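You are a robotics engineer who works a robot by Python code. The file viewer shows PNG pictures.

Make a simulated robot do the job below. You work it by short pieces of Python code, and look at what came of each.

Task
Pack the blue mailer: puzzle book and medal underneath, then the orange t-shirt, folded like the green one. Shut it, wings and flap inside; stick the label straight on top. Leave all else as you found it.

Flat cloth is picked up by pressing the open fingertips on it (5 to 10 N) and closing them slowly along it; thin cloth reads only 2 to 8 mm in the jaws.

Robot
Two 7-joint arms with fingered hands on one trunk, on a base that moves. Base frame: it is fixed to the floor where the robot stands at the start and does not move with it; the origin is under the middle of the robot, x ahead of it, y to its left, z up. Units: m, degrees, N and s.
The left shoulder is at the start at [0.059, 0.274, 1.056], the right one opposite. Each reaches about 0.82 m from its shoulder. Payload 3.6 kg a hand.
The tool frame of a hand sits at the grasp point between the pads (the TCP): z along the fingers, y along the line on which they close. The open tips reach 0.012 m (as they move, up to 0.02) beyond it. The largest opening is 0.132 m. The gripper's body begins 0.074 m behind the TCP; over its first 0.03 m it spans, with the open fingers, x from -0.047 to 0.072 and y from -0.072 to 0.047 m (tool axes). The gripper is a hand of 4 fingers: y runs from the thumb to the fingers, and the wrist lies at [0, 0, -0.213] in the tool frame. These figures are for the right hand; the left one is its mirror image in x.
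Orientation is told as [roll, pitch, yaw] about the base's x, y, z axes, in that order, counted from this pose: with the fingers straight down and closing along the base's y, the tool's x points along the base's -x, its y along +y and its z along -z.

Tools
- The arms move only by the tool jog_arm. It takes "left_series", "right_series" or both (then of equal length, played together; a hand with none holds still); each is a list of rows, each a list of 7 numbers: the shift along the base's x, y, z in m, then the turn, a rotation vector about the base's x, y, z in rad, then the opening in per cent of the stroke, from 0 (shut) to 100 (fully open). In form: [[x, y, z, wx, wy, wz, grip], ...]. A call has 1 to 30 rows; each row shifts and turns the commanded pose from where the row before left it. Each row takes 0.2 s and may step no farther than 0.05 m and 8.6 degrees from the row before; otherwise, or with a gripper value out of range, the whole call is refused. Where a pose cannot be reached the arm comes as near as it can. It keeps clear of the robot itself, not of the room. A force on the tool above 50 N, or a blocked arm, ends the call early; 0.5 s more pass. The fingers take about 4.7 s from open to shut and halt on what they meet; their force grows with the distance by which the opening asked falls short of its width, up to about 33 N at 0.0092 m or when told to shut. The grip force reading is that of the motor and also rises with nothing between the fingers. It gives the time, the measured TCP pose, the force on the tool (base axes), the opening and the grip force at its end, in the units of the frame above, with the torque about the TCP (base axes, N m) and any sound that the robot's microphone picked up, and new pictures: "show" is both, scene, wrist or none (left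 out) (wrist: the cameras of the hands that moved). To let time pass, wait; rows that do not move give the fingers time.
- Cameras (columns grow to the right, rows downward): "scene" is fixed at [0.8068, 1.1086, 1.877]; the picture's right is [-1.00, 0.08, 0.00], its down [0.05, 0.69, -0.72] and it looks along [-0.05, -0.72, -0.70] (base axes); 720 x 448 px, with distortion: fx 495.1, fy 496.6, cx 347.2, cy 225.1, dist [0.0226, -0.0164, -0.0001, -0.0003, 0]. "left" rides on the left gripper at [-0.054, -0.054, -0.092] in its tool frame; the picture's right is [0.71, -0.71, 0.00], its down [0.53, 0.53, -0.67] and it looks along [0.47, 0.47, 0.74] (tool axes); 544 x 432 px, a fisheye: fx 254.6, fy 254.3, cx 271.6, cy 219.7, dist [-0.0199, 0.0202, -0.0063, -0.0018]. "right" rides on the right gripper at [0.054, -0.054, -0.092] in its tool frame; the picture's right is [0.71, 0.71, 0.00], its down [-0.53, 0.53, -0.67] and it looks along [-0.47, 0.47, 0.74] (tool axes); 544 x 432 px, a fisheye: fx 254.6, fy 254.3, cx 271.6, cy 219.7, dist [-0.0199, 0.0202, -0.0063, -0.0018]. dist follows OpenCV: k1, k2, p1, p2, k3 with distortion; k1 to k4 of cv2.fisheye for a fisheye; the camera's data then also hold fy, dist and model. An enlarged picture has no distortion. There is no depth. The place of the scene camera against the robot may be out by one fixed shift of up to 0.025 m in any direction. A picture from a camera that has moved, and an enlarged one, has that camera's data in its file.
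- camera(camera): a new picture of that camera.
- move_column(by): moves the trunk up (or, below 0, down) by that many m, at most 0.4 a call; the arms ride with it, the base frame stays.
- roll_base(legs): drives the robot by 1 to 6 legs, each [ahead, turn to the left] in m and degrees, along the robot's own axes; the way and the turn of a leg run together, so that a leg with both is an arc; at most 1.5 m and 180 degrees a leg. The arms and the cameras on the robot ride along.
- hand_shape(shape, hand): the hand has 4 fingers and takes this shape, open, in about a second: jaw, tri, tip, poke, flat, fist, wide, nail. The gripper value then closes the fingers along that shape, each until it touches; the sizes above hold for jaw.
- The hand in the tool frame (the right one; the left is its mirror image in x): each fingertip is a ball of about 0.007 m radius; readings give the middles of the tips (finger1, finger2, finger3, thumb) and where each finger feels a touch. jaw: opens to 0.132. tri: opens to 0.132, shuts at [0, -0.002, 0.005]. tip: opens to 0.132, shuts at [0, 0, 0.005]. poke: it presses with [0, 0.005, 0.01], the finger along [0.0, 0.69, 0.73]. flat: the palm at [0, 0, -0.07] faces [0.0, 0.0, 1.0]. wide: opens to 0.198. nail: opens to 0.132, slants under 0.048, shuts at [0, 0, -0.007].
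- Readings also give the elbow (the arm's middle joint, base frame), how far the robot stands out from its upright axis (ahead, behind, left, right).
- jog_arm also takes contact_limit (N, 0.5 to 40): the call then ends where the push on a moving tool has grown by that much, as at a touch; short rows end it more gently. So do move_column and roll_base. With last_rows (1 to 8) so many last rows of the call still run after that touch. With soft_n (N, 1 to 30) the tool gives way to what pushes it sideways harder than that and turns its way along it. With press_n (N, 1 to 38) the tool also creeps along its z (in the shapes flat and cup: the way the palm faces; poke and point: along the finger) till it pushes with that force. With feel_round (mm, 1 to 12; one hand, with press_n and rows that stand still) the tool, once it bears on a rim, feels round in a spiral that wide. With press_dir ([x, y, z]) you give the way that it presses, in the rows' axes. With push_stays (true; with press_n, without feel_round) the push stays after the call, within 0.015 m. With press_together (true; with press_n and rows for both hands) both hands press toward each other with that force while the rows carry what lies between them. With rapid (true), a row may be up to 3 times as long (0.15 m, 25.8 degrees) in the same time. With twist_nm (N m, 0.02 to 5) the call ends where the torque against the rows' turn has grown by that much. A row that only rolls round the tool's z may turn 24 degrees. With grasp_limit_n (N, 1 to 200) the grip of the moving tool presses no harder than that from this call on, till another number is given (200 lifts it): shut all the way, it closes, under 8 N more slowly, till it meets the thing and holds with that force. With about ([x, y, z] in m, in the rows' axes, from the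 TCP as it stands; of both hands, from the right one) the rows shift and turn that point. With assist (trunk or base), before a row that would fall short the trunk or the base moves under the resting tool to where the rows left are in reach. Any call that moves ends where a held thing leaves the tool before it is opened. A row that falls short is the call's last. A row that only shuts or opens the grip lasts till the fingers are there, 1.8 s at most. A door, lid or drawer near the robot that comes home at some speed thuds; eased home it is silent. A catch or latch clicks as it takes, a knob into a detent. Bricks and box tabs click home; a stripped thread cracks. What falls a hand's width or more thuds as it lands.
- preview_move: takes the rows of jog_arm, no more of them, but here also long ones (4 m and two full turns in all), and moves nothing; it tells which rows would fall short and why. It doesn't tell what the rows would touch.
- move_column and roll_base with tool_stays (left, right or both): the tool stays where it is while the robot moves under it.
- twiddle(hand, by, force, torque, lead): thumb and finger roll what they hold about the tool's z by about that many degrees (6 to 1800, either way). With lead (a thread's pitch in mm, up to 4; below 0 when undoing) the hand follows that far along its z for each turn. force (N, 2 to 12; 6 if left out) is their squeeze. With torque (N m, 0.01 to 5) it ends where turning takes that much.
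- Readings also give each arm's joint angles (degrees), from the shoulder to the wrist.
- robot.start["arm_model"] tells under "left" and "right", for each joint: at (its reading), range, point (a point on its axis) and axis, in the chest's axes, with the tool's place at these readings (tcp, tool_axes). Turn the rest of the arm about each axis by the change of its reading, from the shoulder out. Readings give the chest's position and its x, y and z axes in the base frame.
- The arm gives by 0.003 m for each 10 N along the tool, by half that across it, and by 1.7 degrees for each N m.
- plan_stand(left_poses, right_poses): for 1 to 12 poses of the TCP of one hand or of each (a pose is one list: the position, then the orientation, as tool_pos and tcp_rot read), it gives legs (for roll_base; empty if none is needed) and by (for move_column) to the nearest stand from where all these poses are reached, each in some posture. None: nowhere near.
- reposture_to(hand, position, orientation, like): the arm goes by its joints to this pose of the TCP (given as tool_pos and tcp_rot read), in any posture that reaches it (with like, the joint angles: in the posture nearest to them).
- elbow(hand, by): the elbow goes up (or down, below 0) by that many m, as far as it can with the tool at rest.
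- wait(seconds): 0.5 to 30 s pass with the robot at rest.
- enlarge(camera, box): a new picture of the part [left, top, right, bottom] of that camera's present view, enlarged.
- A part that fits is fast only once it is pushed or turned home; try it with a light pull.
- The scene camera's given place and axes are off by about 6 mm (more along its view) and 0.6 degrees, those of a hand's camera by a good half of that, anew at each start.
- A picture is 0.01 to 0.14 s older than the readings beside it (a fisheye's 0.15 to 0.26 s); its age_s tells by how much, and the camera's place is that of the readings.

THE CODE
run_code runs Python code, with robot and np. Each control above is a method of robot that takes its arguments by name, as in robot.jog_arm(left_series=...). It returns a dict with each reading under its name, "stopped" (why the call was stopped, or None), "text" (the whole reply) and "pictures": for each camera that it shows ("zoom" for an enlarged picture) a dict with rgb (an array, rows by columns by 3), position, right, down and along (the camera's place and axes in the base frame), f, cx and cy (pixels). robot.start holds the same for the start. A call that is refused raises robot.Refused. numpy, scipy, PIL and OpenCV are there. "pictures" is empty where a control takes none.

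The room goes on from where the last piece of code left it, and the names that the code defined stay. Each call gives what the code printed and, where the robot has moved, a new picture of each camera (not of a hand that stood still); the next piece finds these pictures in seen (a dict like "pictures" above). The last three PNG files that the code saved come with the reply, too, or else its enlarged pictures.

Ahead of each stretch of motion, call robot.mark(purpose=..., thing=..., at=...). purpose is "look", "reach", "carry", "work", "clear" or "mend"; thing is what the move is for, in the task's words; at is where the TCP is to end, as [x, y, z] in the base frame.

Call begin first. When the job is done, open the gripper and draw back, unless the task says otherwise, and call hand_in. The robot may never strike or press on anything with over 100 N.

Request:
begin()

```text
The code runs in /workdir/runs/start0.
clock: 0.0
left_tool_pos: [0.4126, -0.0547, 1.0307]
left_tcp_rot: [0.2, -0.3, -0.5]
left_force: [0.0, 0.0, 0.0]
left_moment: [0.0, 0.0, 0.0]
left_finger_gap: 0.1319
left_grip_force: 0.0
left_shape: jaw
left_fingertips: [[-0.0731, 0.0002, 0.0051], [0.0, 0.0735, 0.0054], [0.073, 0.0001, 0.0054], [0.0003, -0.0723, 0.0051]]
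left_joint angles: [117.8, 20.2, -66.8, 73.0, -70.3, 101.8, -8.9]
left_elbow: [0.3429, 0.218, 1.1769]
right_tool_pos: [0.322, -0.4918, 0.9261]
right_tcp_rot: [0.1, -0.4, -0.2]
right_force: [0.0, 0.0, 0.0]
right_moment: [0.0, 0.0, 0.0]
right_finger_gap: 0.1319
right_grip_force: 0.1
right_shape: jaw
right_fingertips: [[0.0725, 0.0005, 0.0048], [-0.0006, 0.0721, 0.005], [-0.072, -0.0006, 0.0056], [-0.0002, -0.0733, 0.0055]]
right_joint angles: [43.2, 121.9, -39.1, 118.7, -63.5, 78.4, 108.3]
right_elbow: [0.0411, -0.5559, 1.1841]
trunk travel left (down, up): [-0.307, 0.368]
robot x, y, heading: [0.0017, 0.0009, -0.1]
stands out: [0.5, 0.25, 0.34, 0.63]
chest position: [0.0196, -0.0001, 1.03]
chest axes: [[0.9959, 0.0, -0.0908], [0.0, 1.0, 0.0001], [0.0908, -0.0001, 0.9959]]
at 0 s; pictures: scene, right, left
```

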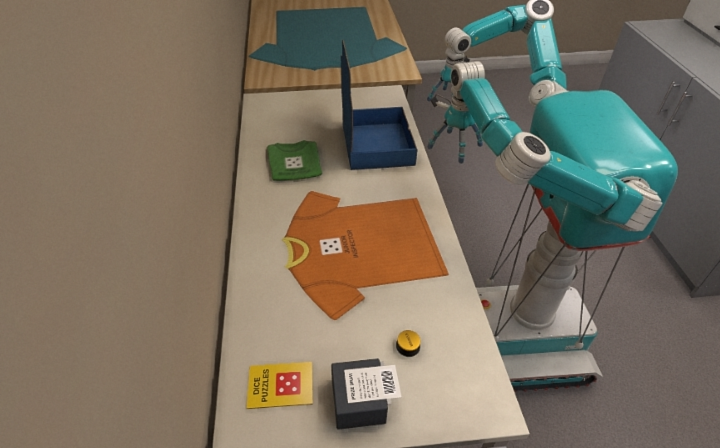

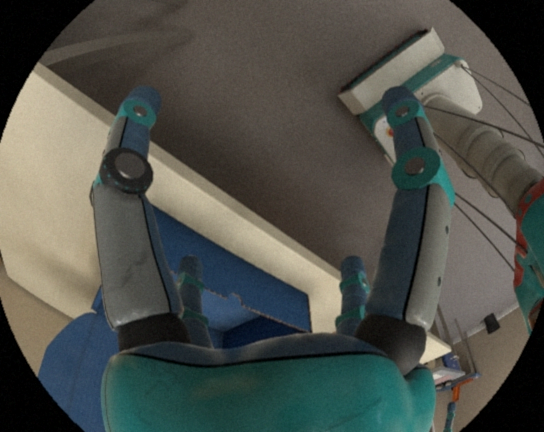

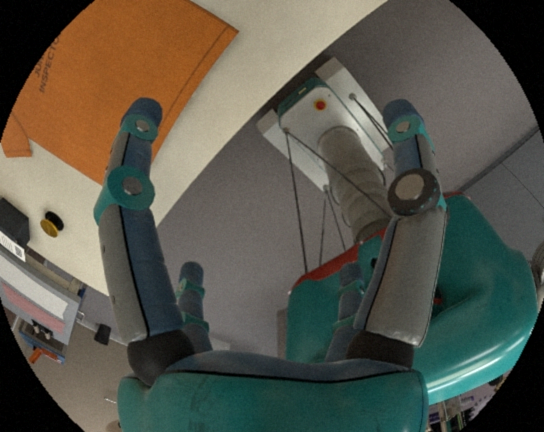

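```python
import json, time
print(robot.start.keys())
print(robot.start['text'])
for k,v in robot.start['pictures'].items():
    print(k, {a:b for a,b in v.items() if a!='rgb'})
print(robot.start['arm_model'])
from PIL import Image
def save(p,name):
    Image.fromarray(np.asarray(p['rgb']).astype(np.uint8)).save(name)
Z={}
for n,b in dict(box=[310,30,450,180],green=[250,125,340,195],orange=[270,180,460,330]).items():
    r=robot.enlarge(camera='scene',box=b); Z[n]=r['pictures']['zoom']; save(Z[n],n+'.png')
    print(n,{a:b for a,b in Z[n].items() if a!='rgb'},Z[n]['rgb'].shape)
```

```text
dict_keys(['stopped', 'text', 'clock', 'left_tool_pos', 'left_tcp_rot', 'left_force', 'left_moment', 'left_finger_gap', 'left_grip_force', 'left_shape', 'left_fingertips', 'left_joint angles', 'left_elbow', 'right_tool_pos', 'right_tcp_rot', 'right_force', 'right_moment', 'right_finger_gap', 'right_grip_force', 'right_shape', 'right_fingertips', 'right_joint angles', 'right_elbow', 'trunk travel left (down, up)', 'robot x, y, heading', 'stands out', 'chest position', 'chest axes', 'pictures', 'arm_model'])
clock: 0.0
left_tool_pos: [0.4126, -0.0547, 1.0307]
left_tcp_rot: [0.2, -0.3, -0.5]
left_force: [0.0, 0.0, 0.0]
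left_moment: [0.0, 0.0, 0.0]
left_finger_gap: 0.1319
left_grip_force: 0.0
left_shape: jaw
left_fingertips: [[-0.0731, 0.0002, 0.0051], [0.0, 0.0735, 0.0054], [0.073, 0.0001, 0.0054], [0.0003, -0.0723, 0.0051]]
left_joint angles: [117.8, 20.2, -66.8, 73.0, -70.3, 101.8, -8.9]
left_elbow: [0.3429, 0.218, 1.1769]
right_tool_pos: [0.322, -0.4918, 0.9261]
right_tcp_rot: [0.1, -0.4, -0.2]
right_force: [0.0, 0.0, 0.0]
right_moment: [0.0, 0.0, 0.0]
right_finger_gap: 0.1319
right_grip_force: 0.1
right_shape: jaw
right_fingertips: [[0.0725, 0.0005, 0.0048], [-0.0006, 0.0721, 0.005], [-0.072, -0.0006, 0.0056], [-0.0002, -0.0733, 0.0055]]
right_joint angles: [43.2, 121.9, -39.1, 118.7, -63.5, 78.4, 108.3]
right_elbow: [0.0411, -0.5559, 1.1841]
trunk travel left (down, up): [-0.307, 0.368]
robot x, y, heading: [0.0017, 0.0009, -0.1]
stands out: [0.5, 0.25, 0.34, 0.63]
chest position: [0.0196, -0.0001, 1.03]
chest axes: [[0.9959, 0.0, -0.0908], [0.0, 1.0, 0.0001], [0.0908, -0.0001, 0.9959]]
scene {'position': array([0.8068, 1.1086, 1.877 ]), 'right': array([-0.9971,  0.0759,  0.    ]), 'down': array([ 0.0528,  0.6945, -0.7176]), 'along': array([-0.0544, -0.7155, -0.6965]), 'f': 495.1, 'cx': 347.2, 'cy': 225.1, 'fy': 496.6, 'dist': array([ 0.0226, -0.0164, -0.0001, -0.0003,  0.    ]), 'model': 'radial', 'age_s': 0.092}
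right {'position': array([ 0.2666, -0.5455,  1.0186]), 'right': array([-0.7054,  0.7088, -0.0019]), 'down': array([0.5234, 0.5228, 0.6729]), 'along': array([ 0.478 ,  0.4737, -0.7397]), 'f': 254.6, 'cx': 271.6, 'cy': 219.7, 'fy': 254.3, 'dist': array([-0.0199,  0.0202, -0.0063, -0.0018]), 'model': 'fisheye', 'age_s': 0.202}
left {'position': array([ 0.4656, -0.1085,  1.1229]), 'right': array([-0.7124, -0.7018, -0.0059]), 'down': array([-0.525 ,  0.5272,  0.6682]), 'along': array([-0.4658,  0.4791, -0.7439]), 'f': 254.6, 'cx': 271.6, 'cy': 219.7, 'fy': 254.3, 'dist': array([-0.0199,  0.0202, -0.0063, -0.0018]), 'model': 'fisheye', 'age_s': 0.177}
{'left': {'at': [117.82, 20.22, -66.83, 72.96, -70.35, 101.78, -8.95], 'range': [[-66.0, 170.0], [-23.0, 147.0], [-147.0, 147.0], [2.0, 144.0], [-164.0, 164.0], [-115.0, 115.0], [-172.0, 172.0]], 'point': [[0.0191, 0.2146, 0.0014], [0.0368, 0.274, 0.0296], [0.1195, 0.2658, 0.0728], [0.3082, 0.218, 0.176], [0.3455, 0.1347, 0.2079], [0.3698, -0.055, 0.2499], [0.3751, -0.0548, 0.1952]], 'axis': [[0.0002, -0.9554, -0.2955], [-0.4673, -0.2613, 0.8446], [-0.8829, 0.0871, -0.4615], [0.4481, -0.1379, -0.8833], [-0.1243, 0.9688, -0.2144], [0.9844, 0.1475, 0.0956], [-0.0963, -0.0028, 0.9954]], 'slides': [False, False, False, False, False, False, False], 'tcp': [0.3903, -0.0544, 0.038], 'tool_axes': [[-0.9953, 0.0082, -0.0963], [0.0079, 1.0, 0.0036], [0.0963, 0.0028, -0.9954]]}, 'right': {'at': [43.19, 121.93, -39.11, 118.69, -63.52, 78.44, 108.29], 'range': [[-66.0, 170.0], [-23.0, 147.0], [-147.0, 147.0], [2.0, 144.0], [-164.0, 164.0], [-115.0, 115.0], [-172.0, 172.0]], 'point': [[0.0191, -0.2145, 0.0015], [0.0328, -0.2809, 0.0067], [0.0165, -0.3623, 0.05], [0.0071, -0.5558, 0.1549], [0.1036, -0.5517, 0.1586], [0.2889, -0.492, 0.1375], [0.2942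, -0.4919, 0.0828]], 'axis': [[-0.0002, -0.9553, 0.2956], [-0.7286, -0.2023, -0.6544], [-0.1745, -0.8691, 0.4629], [-0.0542, 0.4779, 0.8767], [0.9462, 0.3051, -0.1078], [-0.3097, 0.9504, -0.0286], [0.0978, 0.0019, -0.9952]], 'slides': [False, False, False, False, False, False, False], 'tcp': [0.3097, -0.4916, -0.0743], 'tool_axes': [[-0.9952, 0.003, -0.0977], [0.0028, 1.0, 0.0022], [0.0978, 0.0019, -0.9952]]}}
box {'position': array([0.8068, 1.1086, 1.877 ]), 'right': array([-0.9971,  0.0759,  0.    ]), 'down': array([ 0.0528,  0.6945, -0.7176]), 'along': array([-0.0544, -0.7155, -0.6965]), 'f': 1495.9, 'cx': 260.8, 'cy': 585.7, 'age_s': 0.092} (450, 720, 3)
green {'position': array([0.8068, 1.1086, 1.877 ]), 'right': array([-0.9971,  0.0759,  0.    ]), 'down': array([ 0.0528,  0.6945, -0.7176]), 'along': array([-0.0544, -0.7155, -0.6965]), 'f': 3198.5, 'cx': 696.8, 'cy': 643.8, 'age_s': 0.092} (450, 720, 3)
orange {'position': array([0.8068, 1.1086, 1.877 ]), 'right': array([-0.9971,  0.0759,  0.    ]), 'down': array([ 0.0528,  0.6945, -0.7176]), 'along': array([-0.0544, -0.7155, -0.6965]), 'f': 1490.9, 'cx': 306.3, 'cy': 135.2, 'age_s': 0.092} (450, 720, 3)
at 0 s; pictures: box.png, green.png, orange.png
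```

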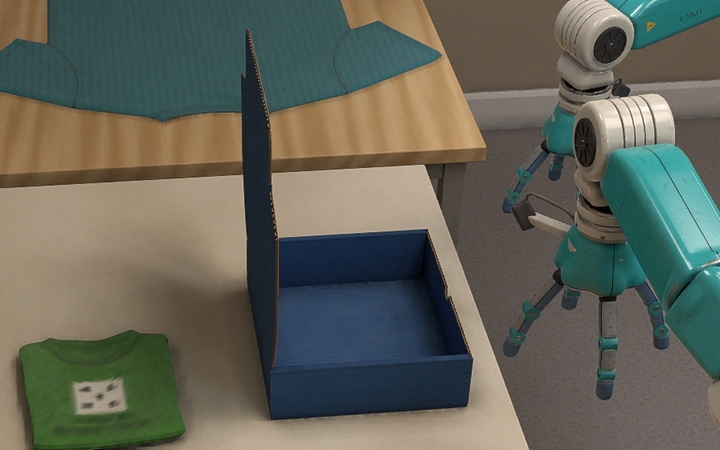

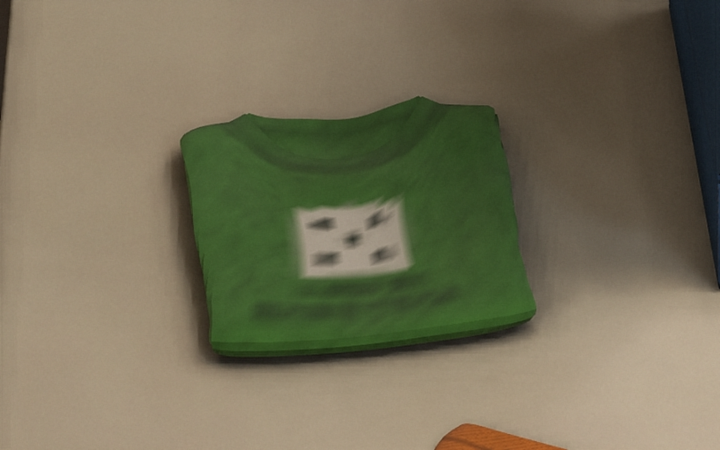

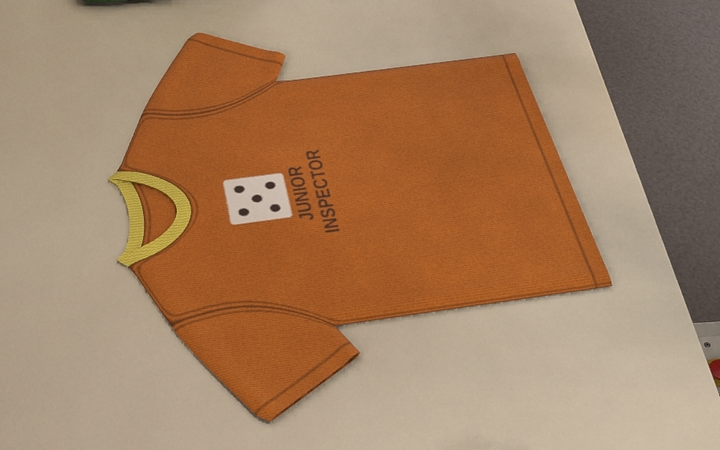

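```python
for n,b in dict(label=[320,345,420,435],medal=[385,320,435,365],book=[235,350,325,420]).items():
    r=robot.enlarge(camera='scene',box=b); Z[n]=r['pictures']['zoom']; save(Z[n],n+'.png')
    print(n,{a:b for a,b in Z[n].items() if a in('f','cx','cy')},Z[n]['rgb'].shape)
```

```text
label {'f': 2496.9, 'cx': 245.1, 'cy': -601.9} (450, 720, 3)
medal {'f': 4984.6, 'cx': -271.7, 'cy': -951.8} (450, 720, 3)
book {'f': 3206.1, 'cx': 794.1, 'cy': -804.6} (450, 720, 3)
at 0 s; pictures: label.png, medal.png, book.png
```

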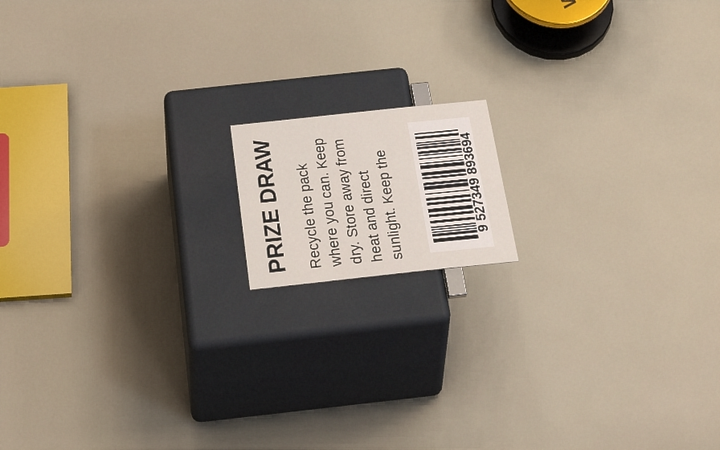

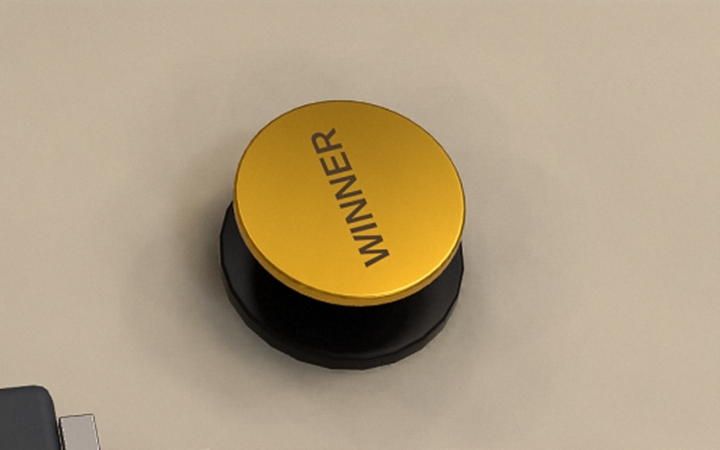

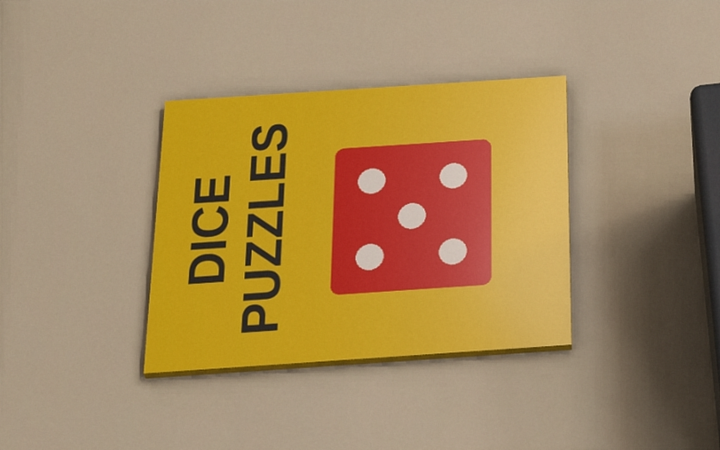

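```python
for n,(c,b) in dict(box2=('scene',[330,95,430,175]),lid=('scene',[300,35,400,115]),boxr=('right',[20,150,360,432])).items():
    r=robot.enlarge(camera=c,box=b); Z[n]=r['pictures']['zoom']; save(Z[n],n+'.png')
    print(n,{a:b for a,b in Z[n].items() if a in('f','cx','cy')},Z[n]['rgb'].shape)
```

```text
box2 {'f': 2798.7, 'cx': 174.5, 'cy': 732.1} (450, 720, 3)
lid {'f': 2807.4, 'cx': 343.9, 'cy': 1071.5} (450, 720, 3)
boxr {'f': 206.2, 'cx': 441.9, 'cy': 101.8} (544, 544, 3)
at 0 s; pictures: box2.png, lid.png, boxr.png
```

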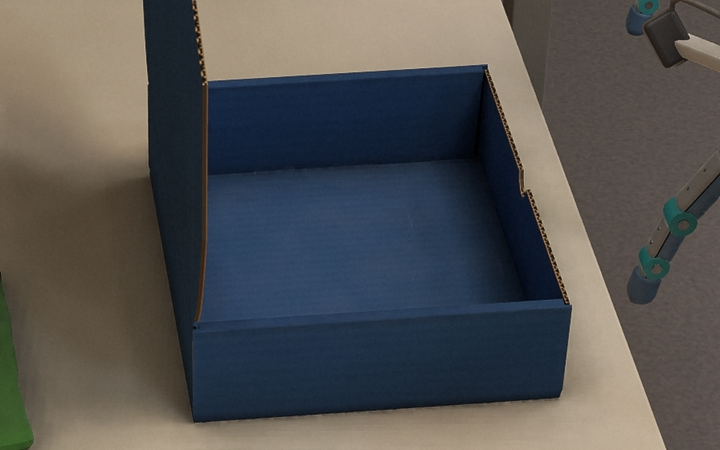

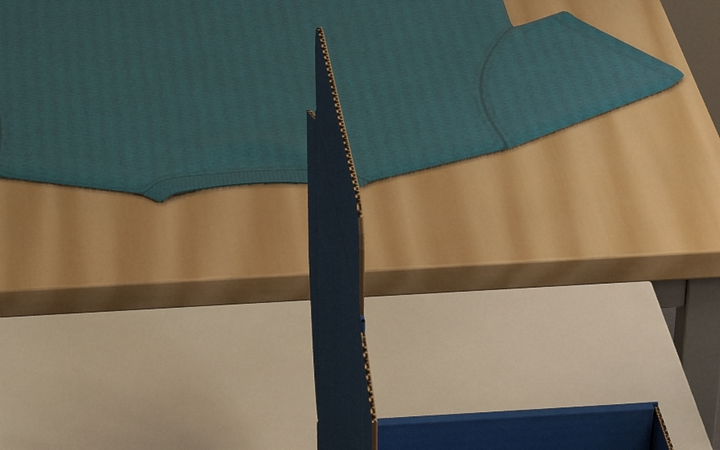

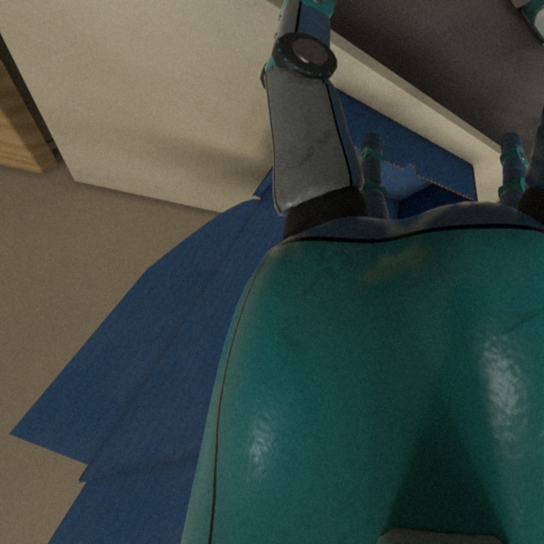

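```python
import cv2
from scipy.spatial.transform import Rotation as Rot
np.set_printoptions(precision=4,suppress=True,linewidth=160)
def axes(p): 
    M=np.array([p['right'],p['down'],p['along']],float).T
    U,_,Vt=np.linalg.svd(M); return U@Vt
def ray(p,u,v):
    K=np.array([[p['f'],0,p['cx']],[0,p.get('fy',p['f']),p['cy']],[0,0,1]],float)
    m=p.get('model')
    if m=='fisheye':
        x=(u-K[0,2])/K[0,0]; y=(v-K[1,2])/K[1,1]; td=np.hypot(x,y); k=p['dist']; t=td
        for i in range(20):
            t2=t*t; f=t*(1+k[0]*t2+k[1]*t2**2+k[2]*t2**3+k[3]*t2**4)-td
            df=1+3*k[0]*t2+5*k[1]*t2**2+7*k[2]*t2**3+9*k[3]*t2**4; t-=f/df
        d=np.array([x/max(td,1e-9)*np.sin(t),y/max(td,1e-9)*np.sin(t),np.cos(t)])
    elif m=='radial':
        q=cv2.undistortPoints(np.array([[[u,v]]],float),K,np.array(p['dist'],float))[0,0]; d=np.array([q[0],q[1],1])
    else: d=np.array([(u-K[0,2])/K[0,0],(v-K[1,2])/K[1,1],1])
    d=axes(p)@d; return np.array(p['position'],float),d/np.linalg.norm(d)
def proj(p,P):
    P=np.atleast_2d(np.array(P,float)); c=(P-p['position'])@axes(p); m=p.get('model')
    fx=p['f']; fy=p.get('fy',fx)
    if m=='fisheye':
        r=np.hypot(c[:,0],c[:,1]); t=np.arctan2(r,c[:,2]); k=p['dist']; t2=t*t
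        td=t*(1+k[0]*t2+k[1]*t2**2+k[2]*t2**3+k[3]*t2**4); td=np.where(t>1.5,9,td)
        x=c[:,0]/np.maximum(r,1e-9)*td; y=c[:,1]/np.maximum(r,1e-9)*td
    else:
        x=c[:,0]/c[:,2]; y=c[:,1]/c[:,2]
        if m=='radial':
            k=p['dist']; r2=x*x+y*y; s=1+k[0]*r2+k[1]*r2*r2+k[4]*r2**3
            x,y=x*s+2*k[2]*x*y+k[3]*(r2+2*x*x), y*s+k[2]*(r2+2*y*y)+2*k[3]*x*y
    return np.c_[x*fx+p['cx'],y*fy+p['cy']]
def onz(p,u,v,z):
    o,d=ray(p,u,v); return o+d*(z-o[2])/d[2]
def onplane(p,u,v,P0,n):
    o,d=ray(p,u,v); return o+d*((np.array(P0)-o)@n)/(d@np.array(n))
def tri(*obs):
    A=np.zeros((3,3));b=np.zeros(3);R=[]
    for p,u,v in obs:
        o,d=ray(p,u,v); M=np.eye(3)-np.outer(d,d); A+=M; b+=M@o; R.append((o,M))
    X=np.linalg.solve(A,b); return X,[round(float(np.linalg.norm(M@(X-o))),4) for o,M in R]
def up(p,name,box=None,s=2):
    im=Image.fromarray(np.asarray(p['rgb']).astype(np.uint8))
    if box: im=im.crop(box)
    im.resize((im.width*s,im.height*s),Image.BICUBIC).save(name)
S0=robot.start['pictures']
up(S0['left'],'l.png'); up(S0['right'],'r.png'); up(S0['scene'],'s.png')
print(tri((Z['orange'],516,53),(S0['left'],238,31)))
print(tri((Z['medal'],349,198),(S0['left'],48,222)))
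```

```text
(array([ 0.4933, -0.0846,  0.8235]), [0.0036, 0.0036])
(array([0.6155, 0.4403, 0.827 ]), [0.0119, 0.0119])
at 0 s; pictures: l.png, r.png, s.png
```

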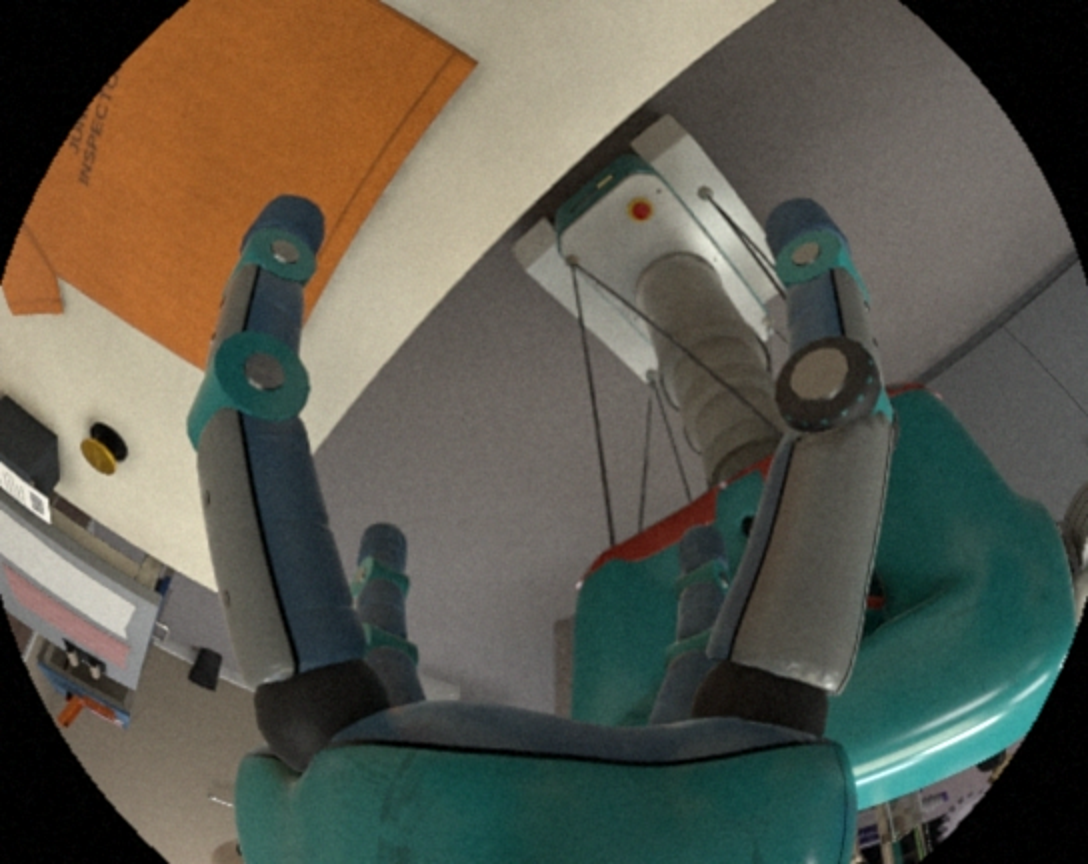

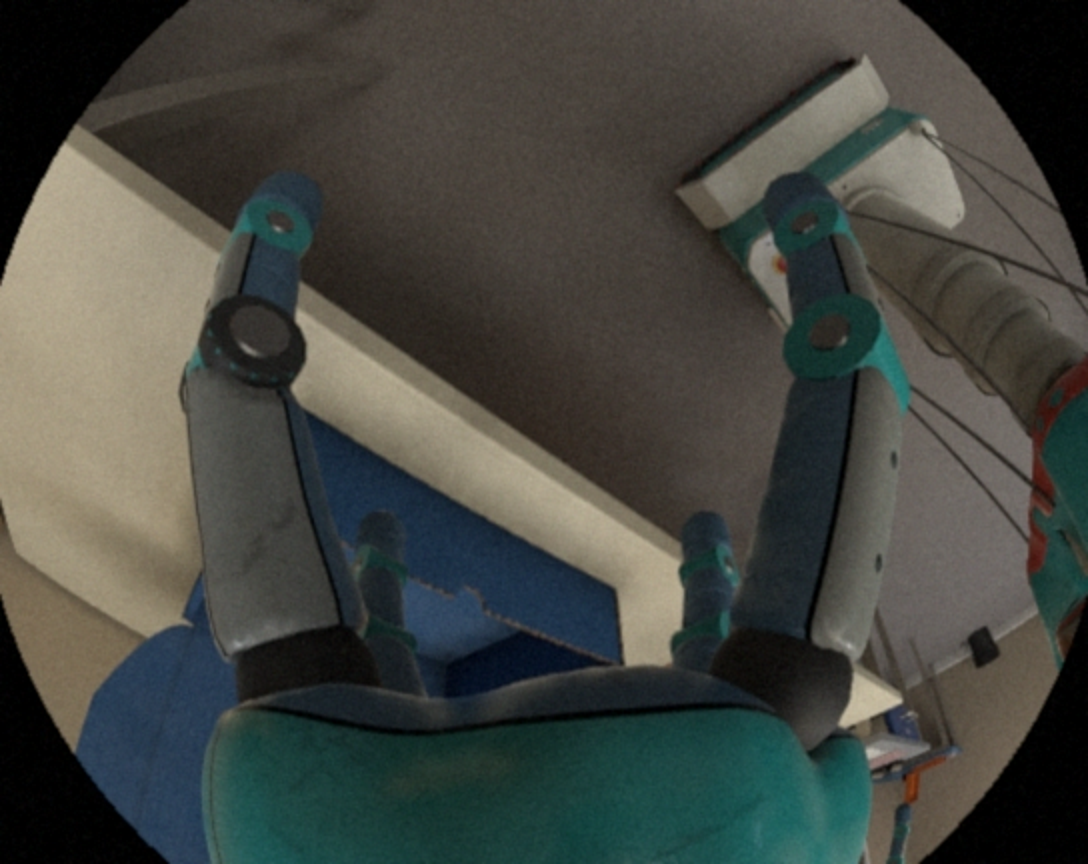

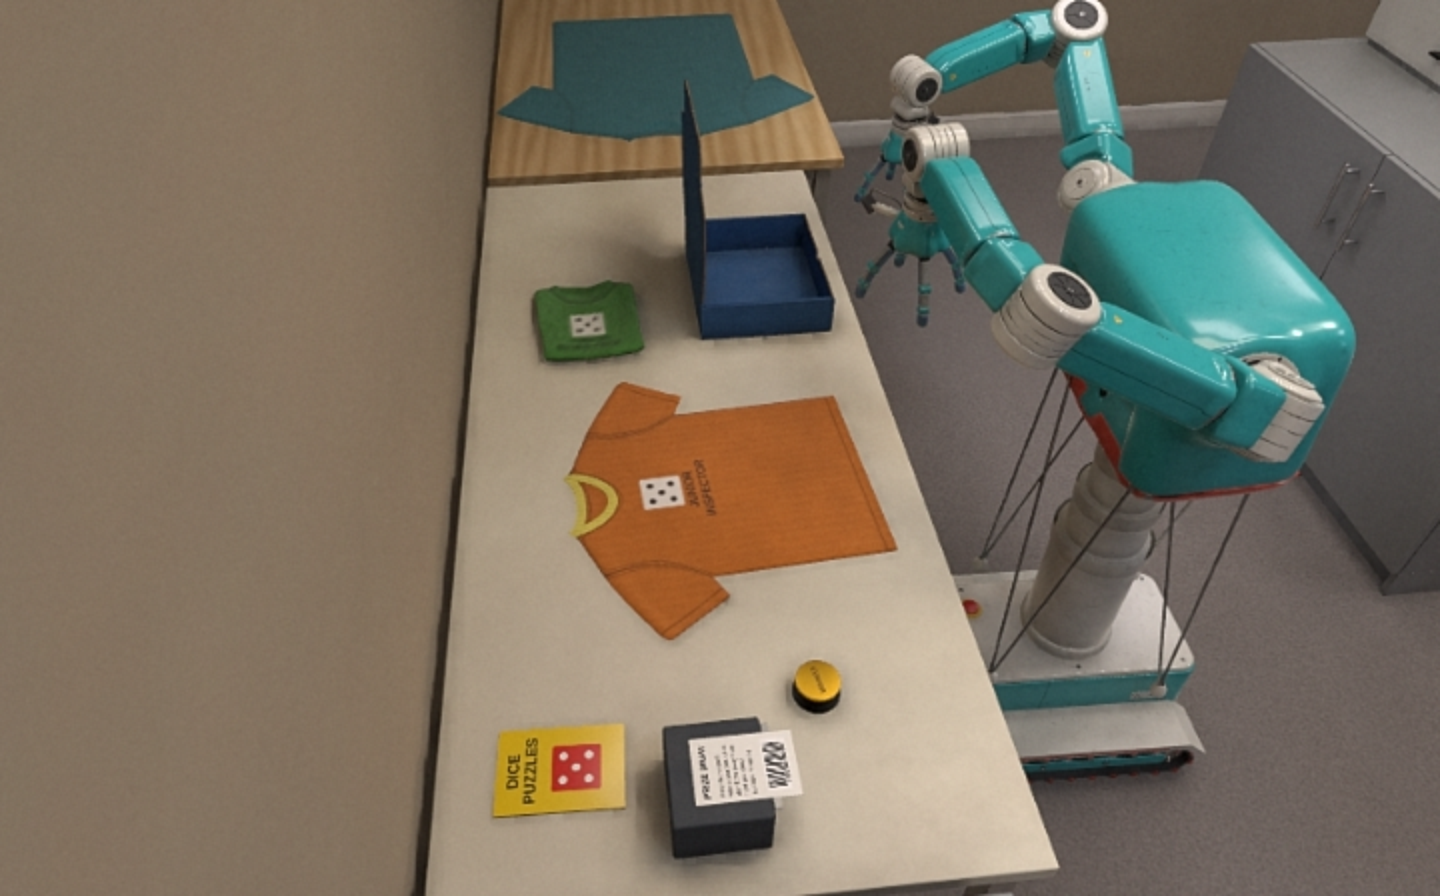

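```python
R0=np.diag([-1.,1,-1])
def Rof(rpy): return Rot.from_euler('xyz',rpy,degrees=True).as_matrix()@R0
def rpyof(R): return Rot.from_matrix(R@R0.T).as_euler('xyz',degrees=True)
def tips(r,h): return np.array(r[h+'_tool_pos'])+np.array(r[h+'_fingertips'])@Rof(r[h+'_tcp_rot']).T
from PIL import ImageDraw
def draw(p,name,pts=None,lines=None,s=2,box=None,col='red'):
    im=Image.fromarray(np.asarray(p['rgb']).astype(np.uint8)); x0=y0=0
    if box: im=im.crop(box); x0,y0=box[:2]
    im=im.resize((im.width*s,im.height*s),Image.BICUBIC); d=ImageDraw.Draw(im)
    T=lambda q:((q[0]-x0+.5)*s-.5,(q[1]-y0+.5)*s-.5)
    if pts is not None:
        for i,q in enumerate(proj(p,pts)):
            u,v=T(q); d.ellipse([u-2,v-2,u+2,v+2],outline=col); d.text((u+4,v),str(i),fill=col)
    for L in (lines or []):
        L=np.array(L,float); P=np.vstack([np.linspace(L[i],L[i+1],12) for i in range(len(L)-1)])
        Q=proj(p,P)
        for a,b in zip(Q[:-1],Q[1:]):
            if np.abs(a).max()<1500 and np.abs(b).max()<1500: d.line([T(a),T(b)],fill=col)
    im.save(name)
r=robot.enlarge(camera='scene',box=[415,75,505,170]); Z['hands']=r['pictures']['zoom']
T0=np.vstack([tips(robot.start,'left'),tips(robot.start,'right')])
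print(T0,proj(Z['hands'],T0))
draw(Z['hands'],'hands.png',pts=T0)
r=robot.enlarge(camera='left',box=[0,100,130,280]); Z['l1']=r['pictures']['zoom']; up(Z['l1'],'l1.png')
r=robot.enlarge(camera='right',box=[170,240,370,360]); Z['r1']=r['pictures']['zoom']; up(Z['r1'],'r1.png')
```

```text
[[ 0.4857 -0.0551  1.026 ]
 [ 0.4133  0.0188  1.0256]
 [ 0.3396 -0.0539  1.0249]
 [ 0.4117 -0.127   1.0253]
 [ 0.2495 -0.491   0.9208]
 [ 0.3229 -0.4197  0.9212]
 [ 0.394  -0.4926  0.921 ]
 [ 0.322  -0.5651  0.9205]] [[202.8538 360.4546]
 [347.685  429.0733]
 [437.6054 352.3807]
 [296.2343 289.614 ]
 [380.14   129.2779]
 [307.9809 181.3565]
 [196.9115 135.2908]
 [268.5705  85.3694]]
at 0 s; pictures: hands.png, l1.png, r1.png
```

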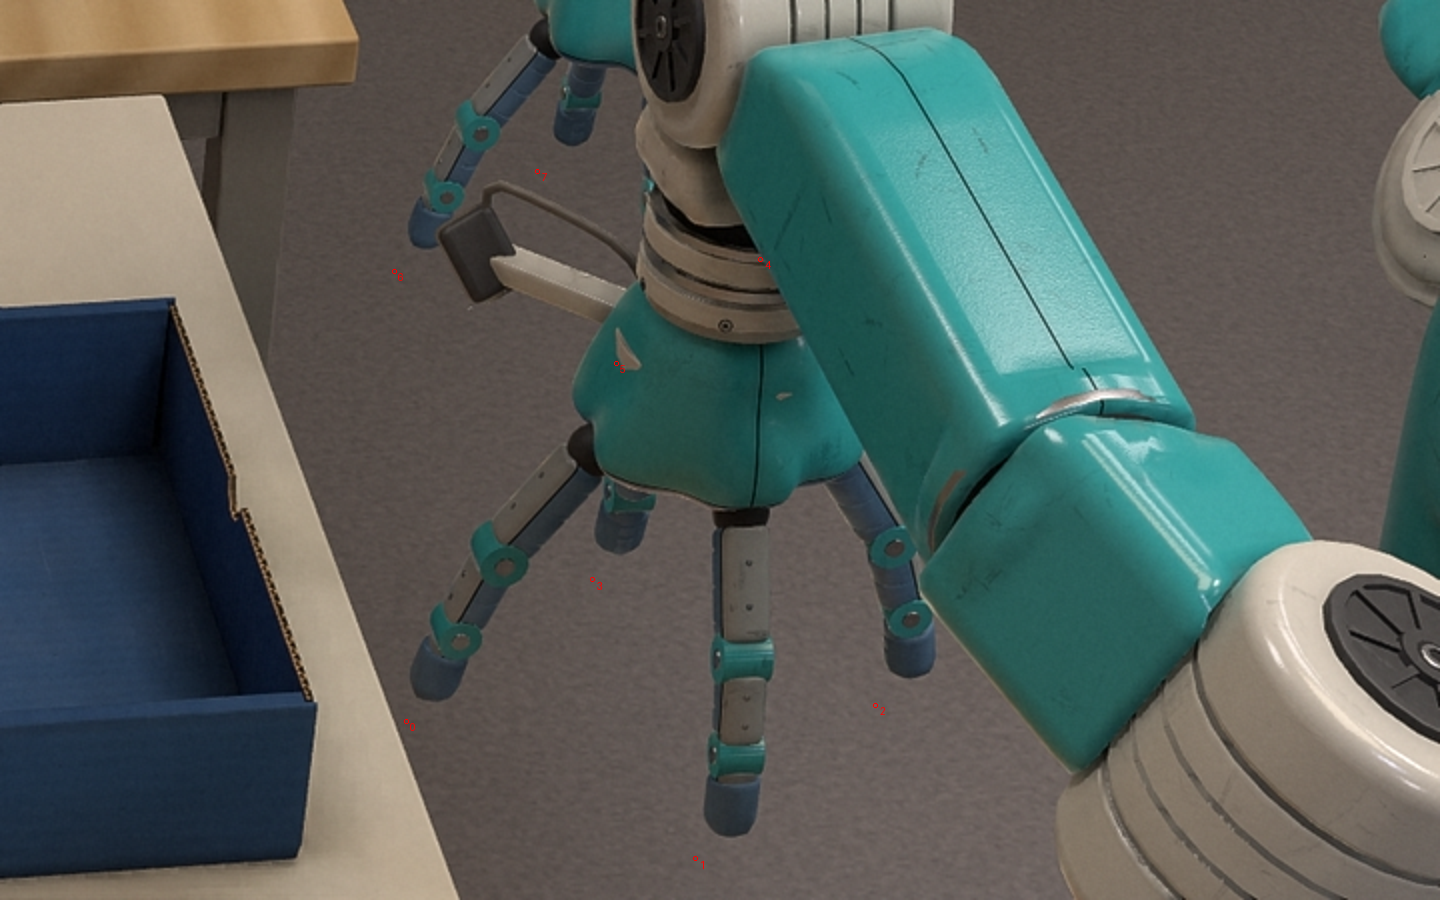

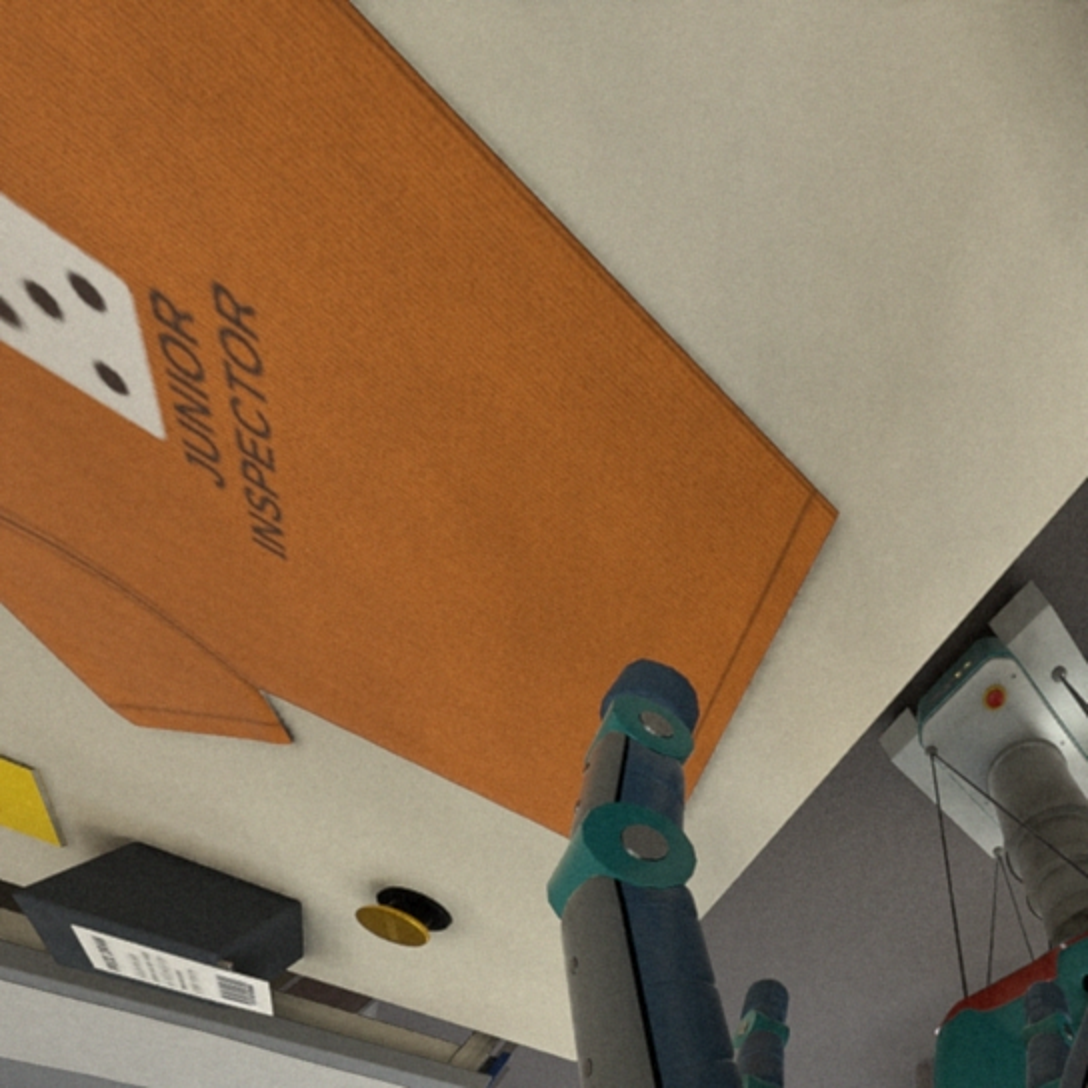

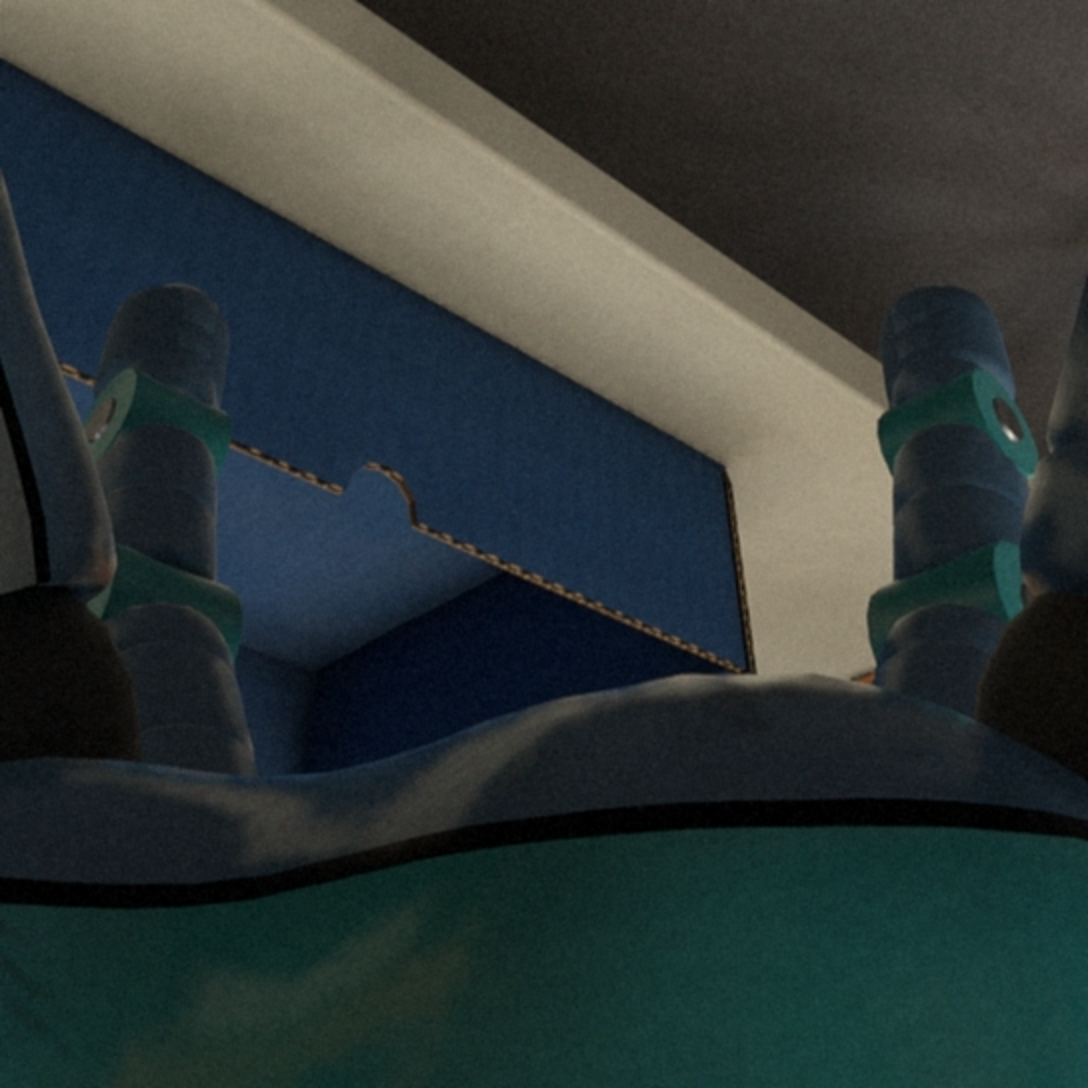

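```python
from scipy.optimize import least_squares
def adj(p,x):
    q=dict(p); Rm=Rot.from_rotvec(x[3:6]).as_matrix(); M=Rm@axes(p)
    q['position']=np.array(p['position'])+x[:3]; q['right'],q['down'],q['along']=M.T; return q
h=lambda u,v:(u/2-.25,v/2-.25)
tipobs=[(0,436,678),(1,730,812),(2,910,655),(3,619,530),(6,424,230),(7,572,127)]
corr=[ # scene pic,uv, hand, pic, uv, flat?
('orange',(516,53),'L',Z['l1'],h(838,514),1),('orange',(359,353),'L',Z['l1'],h(293,741),1),('orange',(270,422),'L',Z['l1'],h(136,725),1),
('orange',(337,324),'L',Z['l1'],h(260,689),1),('orange',(270,185),'L',Z['l1'],h(87,291),1),('orange',(257,198),'L',Z['l1'],h(43,299),1),('orange',(275,208),'L',Z['l1'],h(112,378),1),
('book',(567,75),'L',Z['l1'],h(33,768),0),('book',(571,346),'L',Z['l1'],h(62,846),0),('medal',(349,198),'L',Z['l1'],h(393,922),0),
('label',(486,100),'L',Z['l1'],h(269,982),0),('label',(518,261),'L',Z['l1'],h(273,1014),0),('label',(231,125),'L',Z['l1'],h(72,925),0),('label',(249,289),'L',Z['l1'],h(95,968),0),
('box2',(559,397),'R',Z['r1'],h(726,467),1),('box2',(570,305),'R',Z['r1'],h(752,672),0),('box2',(527,191),'R',Z['r1'],h(414,526),0),('box2',(521,170),'R',Z['r1'],h(341,491),0),
('hands',h(164,97),'R',S0['right'],h(66,140),1)]
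def res(x,show=False):
    r=[]
    for i,u,v in tipobs:
        r+=list((proj(adj(Z['hands'],x[:6]),T0[i])[0]-h(u,v))/4.5)
    for n,uv,H,p,uv2,fl in corr:
        a=adj(Z[n],x[:6]); b=adj(p,x[6:12] if H=='L' else x[12:18])
        X,e=tri((a,*uv),(b,*uv2))
        r+=list((proj(a,X)[0]-uv)/a['f']/0.001)+list((proj(b,X)[0]-uv2)/b['f']/0.002)
        if fl: r.append((X[2]-x[18])/0.002)
        if show: print(n,uv,X,e)
    r+=list(x[:3]/0.015)+list(x[3:6]/0.007)+list(x[6:9]/0.003)+list(x[9:12]/0.006)+list(x[12:15]/0.003)+list(x[15:18]/0.006)
    return np.array(r)
x0=np.zeros(19);x0[18]=.82
sol=least_squares(res,x0,loss='soft_l1',x_scale=0.01); XC=sol.x; print(XC); res(XC,True)
SC=lambda p:adj(p,XC[:6])
ZT=XC[18]
```

```text
[ 0.0012 -0.0035  0.0013  0.0114 -0.0036  0.0042  0.0017 -0.0006 -0.0009  0.0027  0.0048  0.0134 -0.0107  0.0002  0.0061 -0.0965  0.     -0.003   0.8048]
orange (516, 53) [ 0.4976 -0.0837  0.8029] [0.0002, 0.0002]
orange (359, 353) [0.7063 0.3055 0.8051] [0.0001, 0.0001]
orange (270, 422) [0.789  0.3725 0.8046] [0.0005, 0.0005]
orange (337, 324) [0.7232 0.2715 0.805 ] [0.0001, 0.0001]
orange (270, 185) [0.7742 0.0945 0.8051] [0.0, 0.0]
orange (257, 198) [0.7879 0.1114 0.8056] [0.0, 0.0]
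orange (275, 208) [0.771  0.1255 0.805 ] [0.0, 0.0]
book (567, 75) [0.8513 0.4839 0.8041] [0.0002, 0.0002]
book (571, 346) [0.8522 0.5896 0.8046] [0.0003, 0.0003]
medal (349, 198) [0.6147 0.4554 0.827 ] [0.0017, 0.0017]
label (486, 100) [0.6635 0.5477 0.8763] [0.0, 0.0]
label (518, 261) [0.6609 0.6229 0.8758] [0.0004, 0.0004]
label (231, 125) [0.7769 0.5525 0.8778] [0.0003, 0.0003]
label (249, 289) [0.7744 0.6283 0.878 ] [0.0004, 0.0004]
box2 (559, 397) [ 0.4688 -0.2741  0.7843] [0.0001, 0.0001]
box2 (570, 305) [ 0.4673 -0.2719  0.8555] [0.0022, 0.0022]
box2 (527, 191) [ 0.4774 -0.391   0.8606] [0.0007, 0.0007]
box2 (521, 170) [ 0.478  -0.4137  0.8618] [0.0011, 0.0011]
hands (81.75, 48.25) [ 0.4422 -0.7891  0.8076] [0.0031, 0.0031]
at 0 s; pictures: none, as the robot has not moved
```

```python
corr=corr[:-1]
sol=least_squares(res,x0,loss='soft_l1',x_scale=0.01); XC=sol.x; print(XC); rr=res(XC,True); print(rr[:12]*4.5)
ZT=XC[18]
def P(n,u,v,z=None): return onz(SC(Z[n]),u,v,ZT if z is None else z)
for n,uv in dict(hemR=(516,53),hemL=(612,286),armR=(277,80),armL=(337,324),slR1=(286,53),slR2=(194,33),slL1=(359,353),slL2=(270,422),shR=(141,113),shL=(174,327),neckR=(108,180),neckL=(117,263),die=(257,198),collarbot=(190,208),text=(325,192)).items(): print(n,P('orange',*uv))
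for uv in [(181,135),(495,105),(536,312),(212,350),(351,238),(246,114),(420,97)]: print('green',P('green',*uv,ZT+.015))
for uv in [(164,100),(567,75),(571,346),(144,373)]: print('book',P('book',*uv,ZT+.004))
for uv in [(193,421),(559,397),(149,172)]: print('boxbot',P('box2',*uv))
for uv in [(193,328),(570,305),(486,66),(208,83)]: print('boxtop',P('box2',*uv,ZT+.07))
for uv in [(803,170),(1057,866),(488,188),(426,890)]: print('table',onz(SC(S0['scene']),*h(*uv),ZT))
```

```text
[ 0.0022  0.0048 -0.0085  0.0012 -0.0078  0.0005  0.0025 -0.001   0.0002  0.0012  0.0034  0.0111 -0.0013  0.0014 -0.0015  0.0003  0.0018  0.0009  0.8056]
orange (516, 53) [ 0.4989 -0.0847  0.8044] [0.0001, 0.0001]
orange (359, 353) [0.709  0.3049 0.8052] [0.0001, 0.0001]
orange (270, 422) [0.7918 0.3717 0.8049] [0.0004, 0.0004]
orange (337, 324) [0.7257 0.2707 0.8053] [0.0001, 0.0001]
orange (270, 185) [0.776  0.0929 0.8064] [0.0, 0.0]
orange (257, 198) [0.7897 0.1098 0.8068] [0.0, 0.0]
orange (275, 208) [0.7729 0.1239 0.8061] [0.0, 0.0]
book (567, 75) [0.8545 0.4831 0.8044] [0.0003, 0.0003]
book (571, 346) [0.8556 0.5889 0.8047] [0.0003, 0.0003]
medal (349, 198) [0.6181 0.4559 0.8265] [0.0014, 0.0014]
label (486, 100) [0.6671 0.5487 0.8758] [0.0002, 0.0002]
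label (518, 261) [0.6647 0.624  0.8752] [0.0001, 0.0001]
label (231, 125) [0.7803 0.5529 0.8776] [0.0002, 0.0002]
label (249, 289) [0.7781 0.6288 0.8778] [0.0003, 0.0003]
box2 (559, 397) [ 0.475  -0.2523  0.8054] [0.0001, 0.0001]
box2 (570, 305) [ 0.4742 -0.2532  0.8739] [0.0002, 0.0002]
box2 (527, 191) [ 0.4796 -0.379   0.873 ] [0.0003, 0.0003]
box2 (521, 170) [ 0.4794 -0.4023  0.8732] [0.0, 0.0]
[ 0.7304 -1.2339 -0.3746 -0.8308 -0.5476  0.8148  2.5085  1.7257 -1.0855  0.4608 -3.4839  1.789 ]
hemR [ 0.4993 -0.0834  0.8056]
hemL [0.4685 0.2473 0.8056]
armR [ 0.7596 -0.0617  0.8056]
armL [0.7257 0.2709 0.8056]
slR1 [ 0.7472 -0.1044  0.8056]
slR2 [ 0.8459 -0.1463  0.8056]
slL1 [0.7092 0.3051 0.8056]
slL2 [0.7922 0.3719 0.8056]
shR [ 0.9036 -0.0226  0.8056]
shL [0.8727 0.2623 0.8056]
neckR [0.9359 0.0719 0.8056]
neckL [0.9253 0.1816 0.8056]
die [0.7897 0.1086 0.8056]
collarbot [0.8554 0.1166 0.8056]
text [0.7226 0.106  0.8056]
green [ 0.9941 -0.393   0.8206]
green [ 0.8172 -0.407   0.8206]
green [ 0.8014 -0.2163  0.8206]
green [ 0.9704 -0.199   0.8206]
green [ 0.8986 -0.289   0.8206]
green [ 0.9582 -0.4104  0.8206]
green [ 0.8596 -0.4186  0.8206]
book [1.002  0.4848 0.8096]
book [0.8539 0.4863 0.8096]
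book [0.8551 0.5915 0.8096]
book [1.002  0.5896 0.8096]
boxbot [ 0.7029 -0.2475  0.8056]
boxbot [ 0.4751 -0.2521  0.8056]
boxbot [ 0.7109 -0.5252  0.8056]
boxtop [ 0.7027 -0.2474  0.8756]
boxtop [ 0.4748 -0.2511  0.8756]
boxtop [ 0.4829 -0.5256  0.8756]
boxtop [ 0.6707 -0.5207  0.8756]
table [ 0.4372 -0.8188  0.8056]
table [0.3967 0.6898 0.8056]
table [ 1.1104 -0.8018  0.8056]
table [1.068  0.6624 0.8056]
at 0 s; pictures: none, as the robot has not moved
```

```python
def ps(**k):
    try:
        r=robot.plan_stand(**k); print({a:b for a,b in r.items() if a in('legs','by')}, r['text'][:300])
    except Exception as e: print('ERR',e)
ps(left_poses=[[0.928,0.538,0.815,0,0,0]])
ps(left_poses=[[0.617,0.456,0.83,0,0,0]])
ps(left_poses=[[0.59,-0.385,0.82,0,0,0]])
ps(left_poses=[[0.90,0.21,0.815,0,0,0]],right_poses=[[0.91,0.04,0.815,0,0,0]])
ps(left_poses=[[0.90,0.21,0.815,0,-20,0]],right_poses=[[0.91,0.04,0.815,0,-20,0]])
r=robot.preview_move(left_series=[[0.928-0.4126,0.538+0.0547,0.815-1.0307,0,0,0,100]]); print(r['text'])
r=robot.preview_move(left_series=[[0.617-0.4126,0.456+0.0547,0.83-1.0307,0,0,0,100]]); print(r['text'])
r=robot.preview_move(left_series=[[0.75-0.4126,0.27+0.0547,0.815-1.0307,0,0,0,100]]); print(r['text']); print(r.keys())
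print([m for m in dir(robot) if not m.startswith('_')])
```

```text
{'legs': [[0.0, 26.6], [0.3354, 0.0], [0.0, -56.6]], 'by': 0.0} legs: [[0.0, 26.6], [0.3354, 0.0], [0.0, -56.6]]
by: 0.0
{'legs': [[0.15, 0.0]], 'by': 0.0} legs: [[0.15, 0.0]]
by: 0.0
{'legs': [[0.0, -53.1], [0.375, 0.0], [0.0, 53.1]], 'by': 0.0} legs: [[0.0, -53.1], [0.375, 0.0], [0.0, 53.1]]
by: 0.0
{'legs': None, 'by': None} legs: None
by: None
{'legs': [[0.0, 26.6], [0.3354, 0.0], [0.0, -26.6]], 'by': 0.0} legs: [[0.0, 26.6], [0.3354, 0.0], [0.0, -26.6]]
by: 0.0
left hand would fall short: row 1 (row 1: the arm is stretched; short by 0.429 m and 0.0 degrees; no clear posture reaches the last pose from here; it does with the base 0.45 m ahead and 0.0 to the left; with assist the robot looks for a place from which the rows are in reach)
left fingertips at the last pose, as now bent (base frame): [[1.0, 0.538, 0.812], [0.928, 0.611, 0.812], [0.854, 0.539, 0.811], [0.927, 0.465, 0.811]]
every row is in reach
left fingertips at the last pose, as now bent (base frame): [[0.689, 0.456, 0.827], [0.617, 0.529, 0.827], [0.543, 0.457, 0.826], [0.616, 0.383, 0.826]]
left hand would fall short: row 1 (row 1: the arm is stretched; short by 0.141 m and 0.0 degrees; no clear posture reaches the last pose from here; it does with the base 0.2 m ahead and 0.0 to the left; with assist the robot looks for a place from which the rows are in reach)
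left fingertips at the last pose, as now bent (base frame): [[0.822, 0.27, 0.812], [0.75, 0.343, 0.812], [0.676, 0.271, 0.811], [0.749, 0.197, 0.811]]
dict_keys(['stopped', 'text', 'left hand would fall short', 'left fingertips at the last pose, as now bent (base frame)', 'pictures'])
['Refused', 'start']
at 0 s; pictures: scene
```

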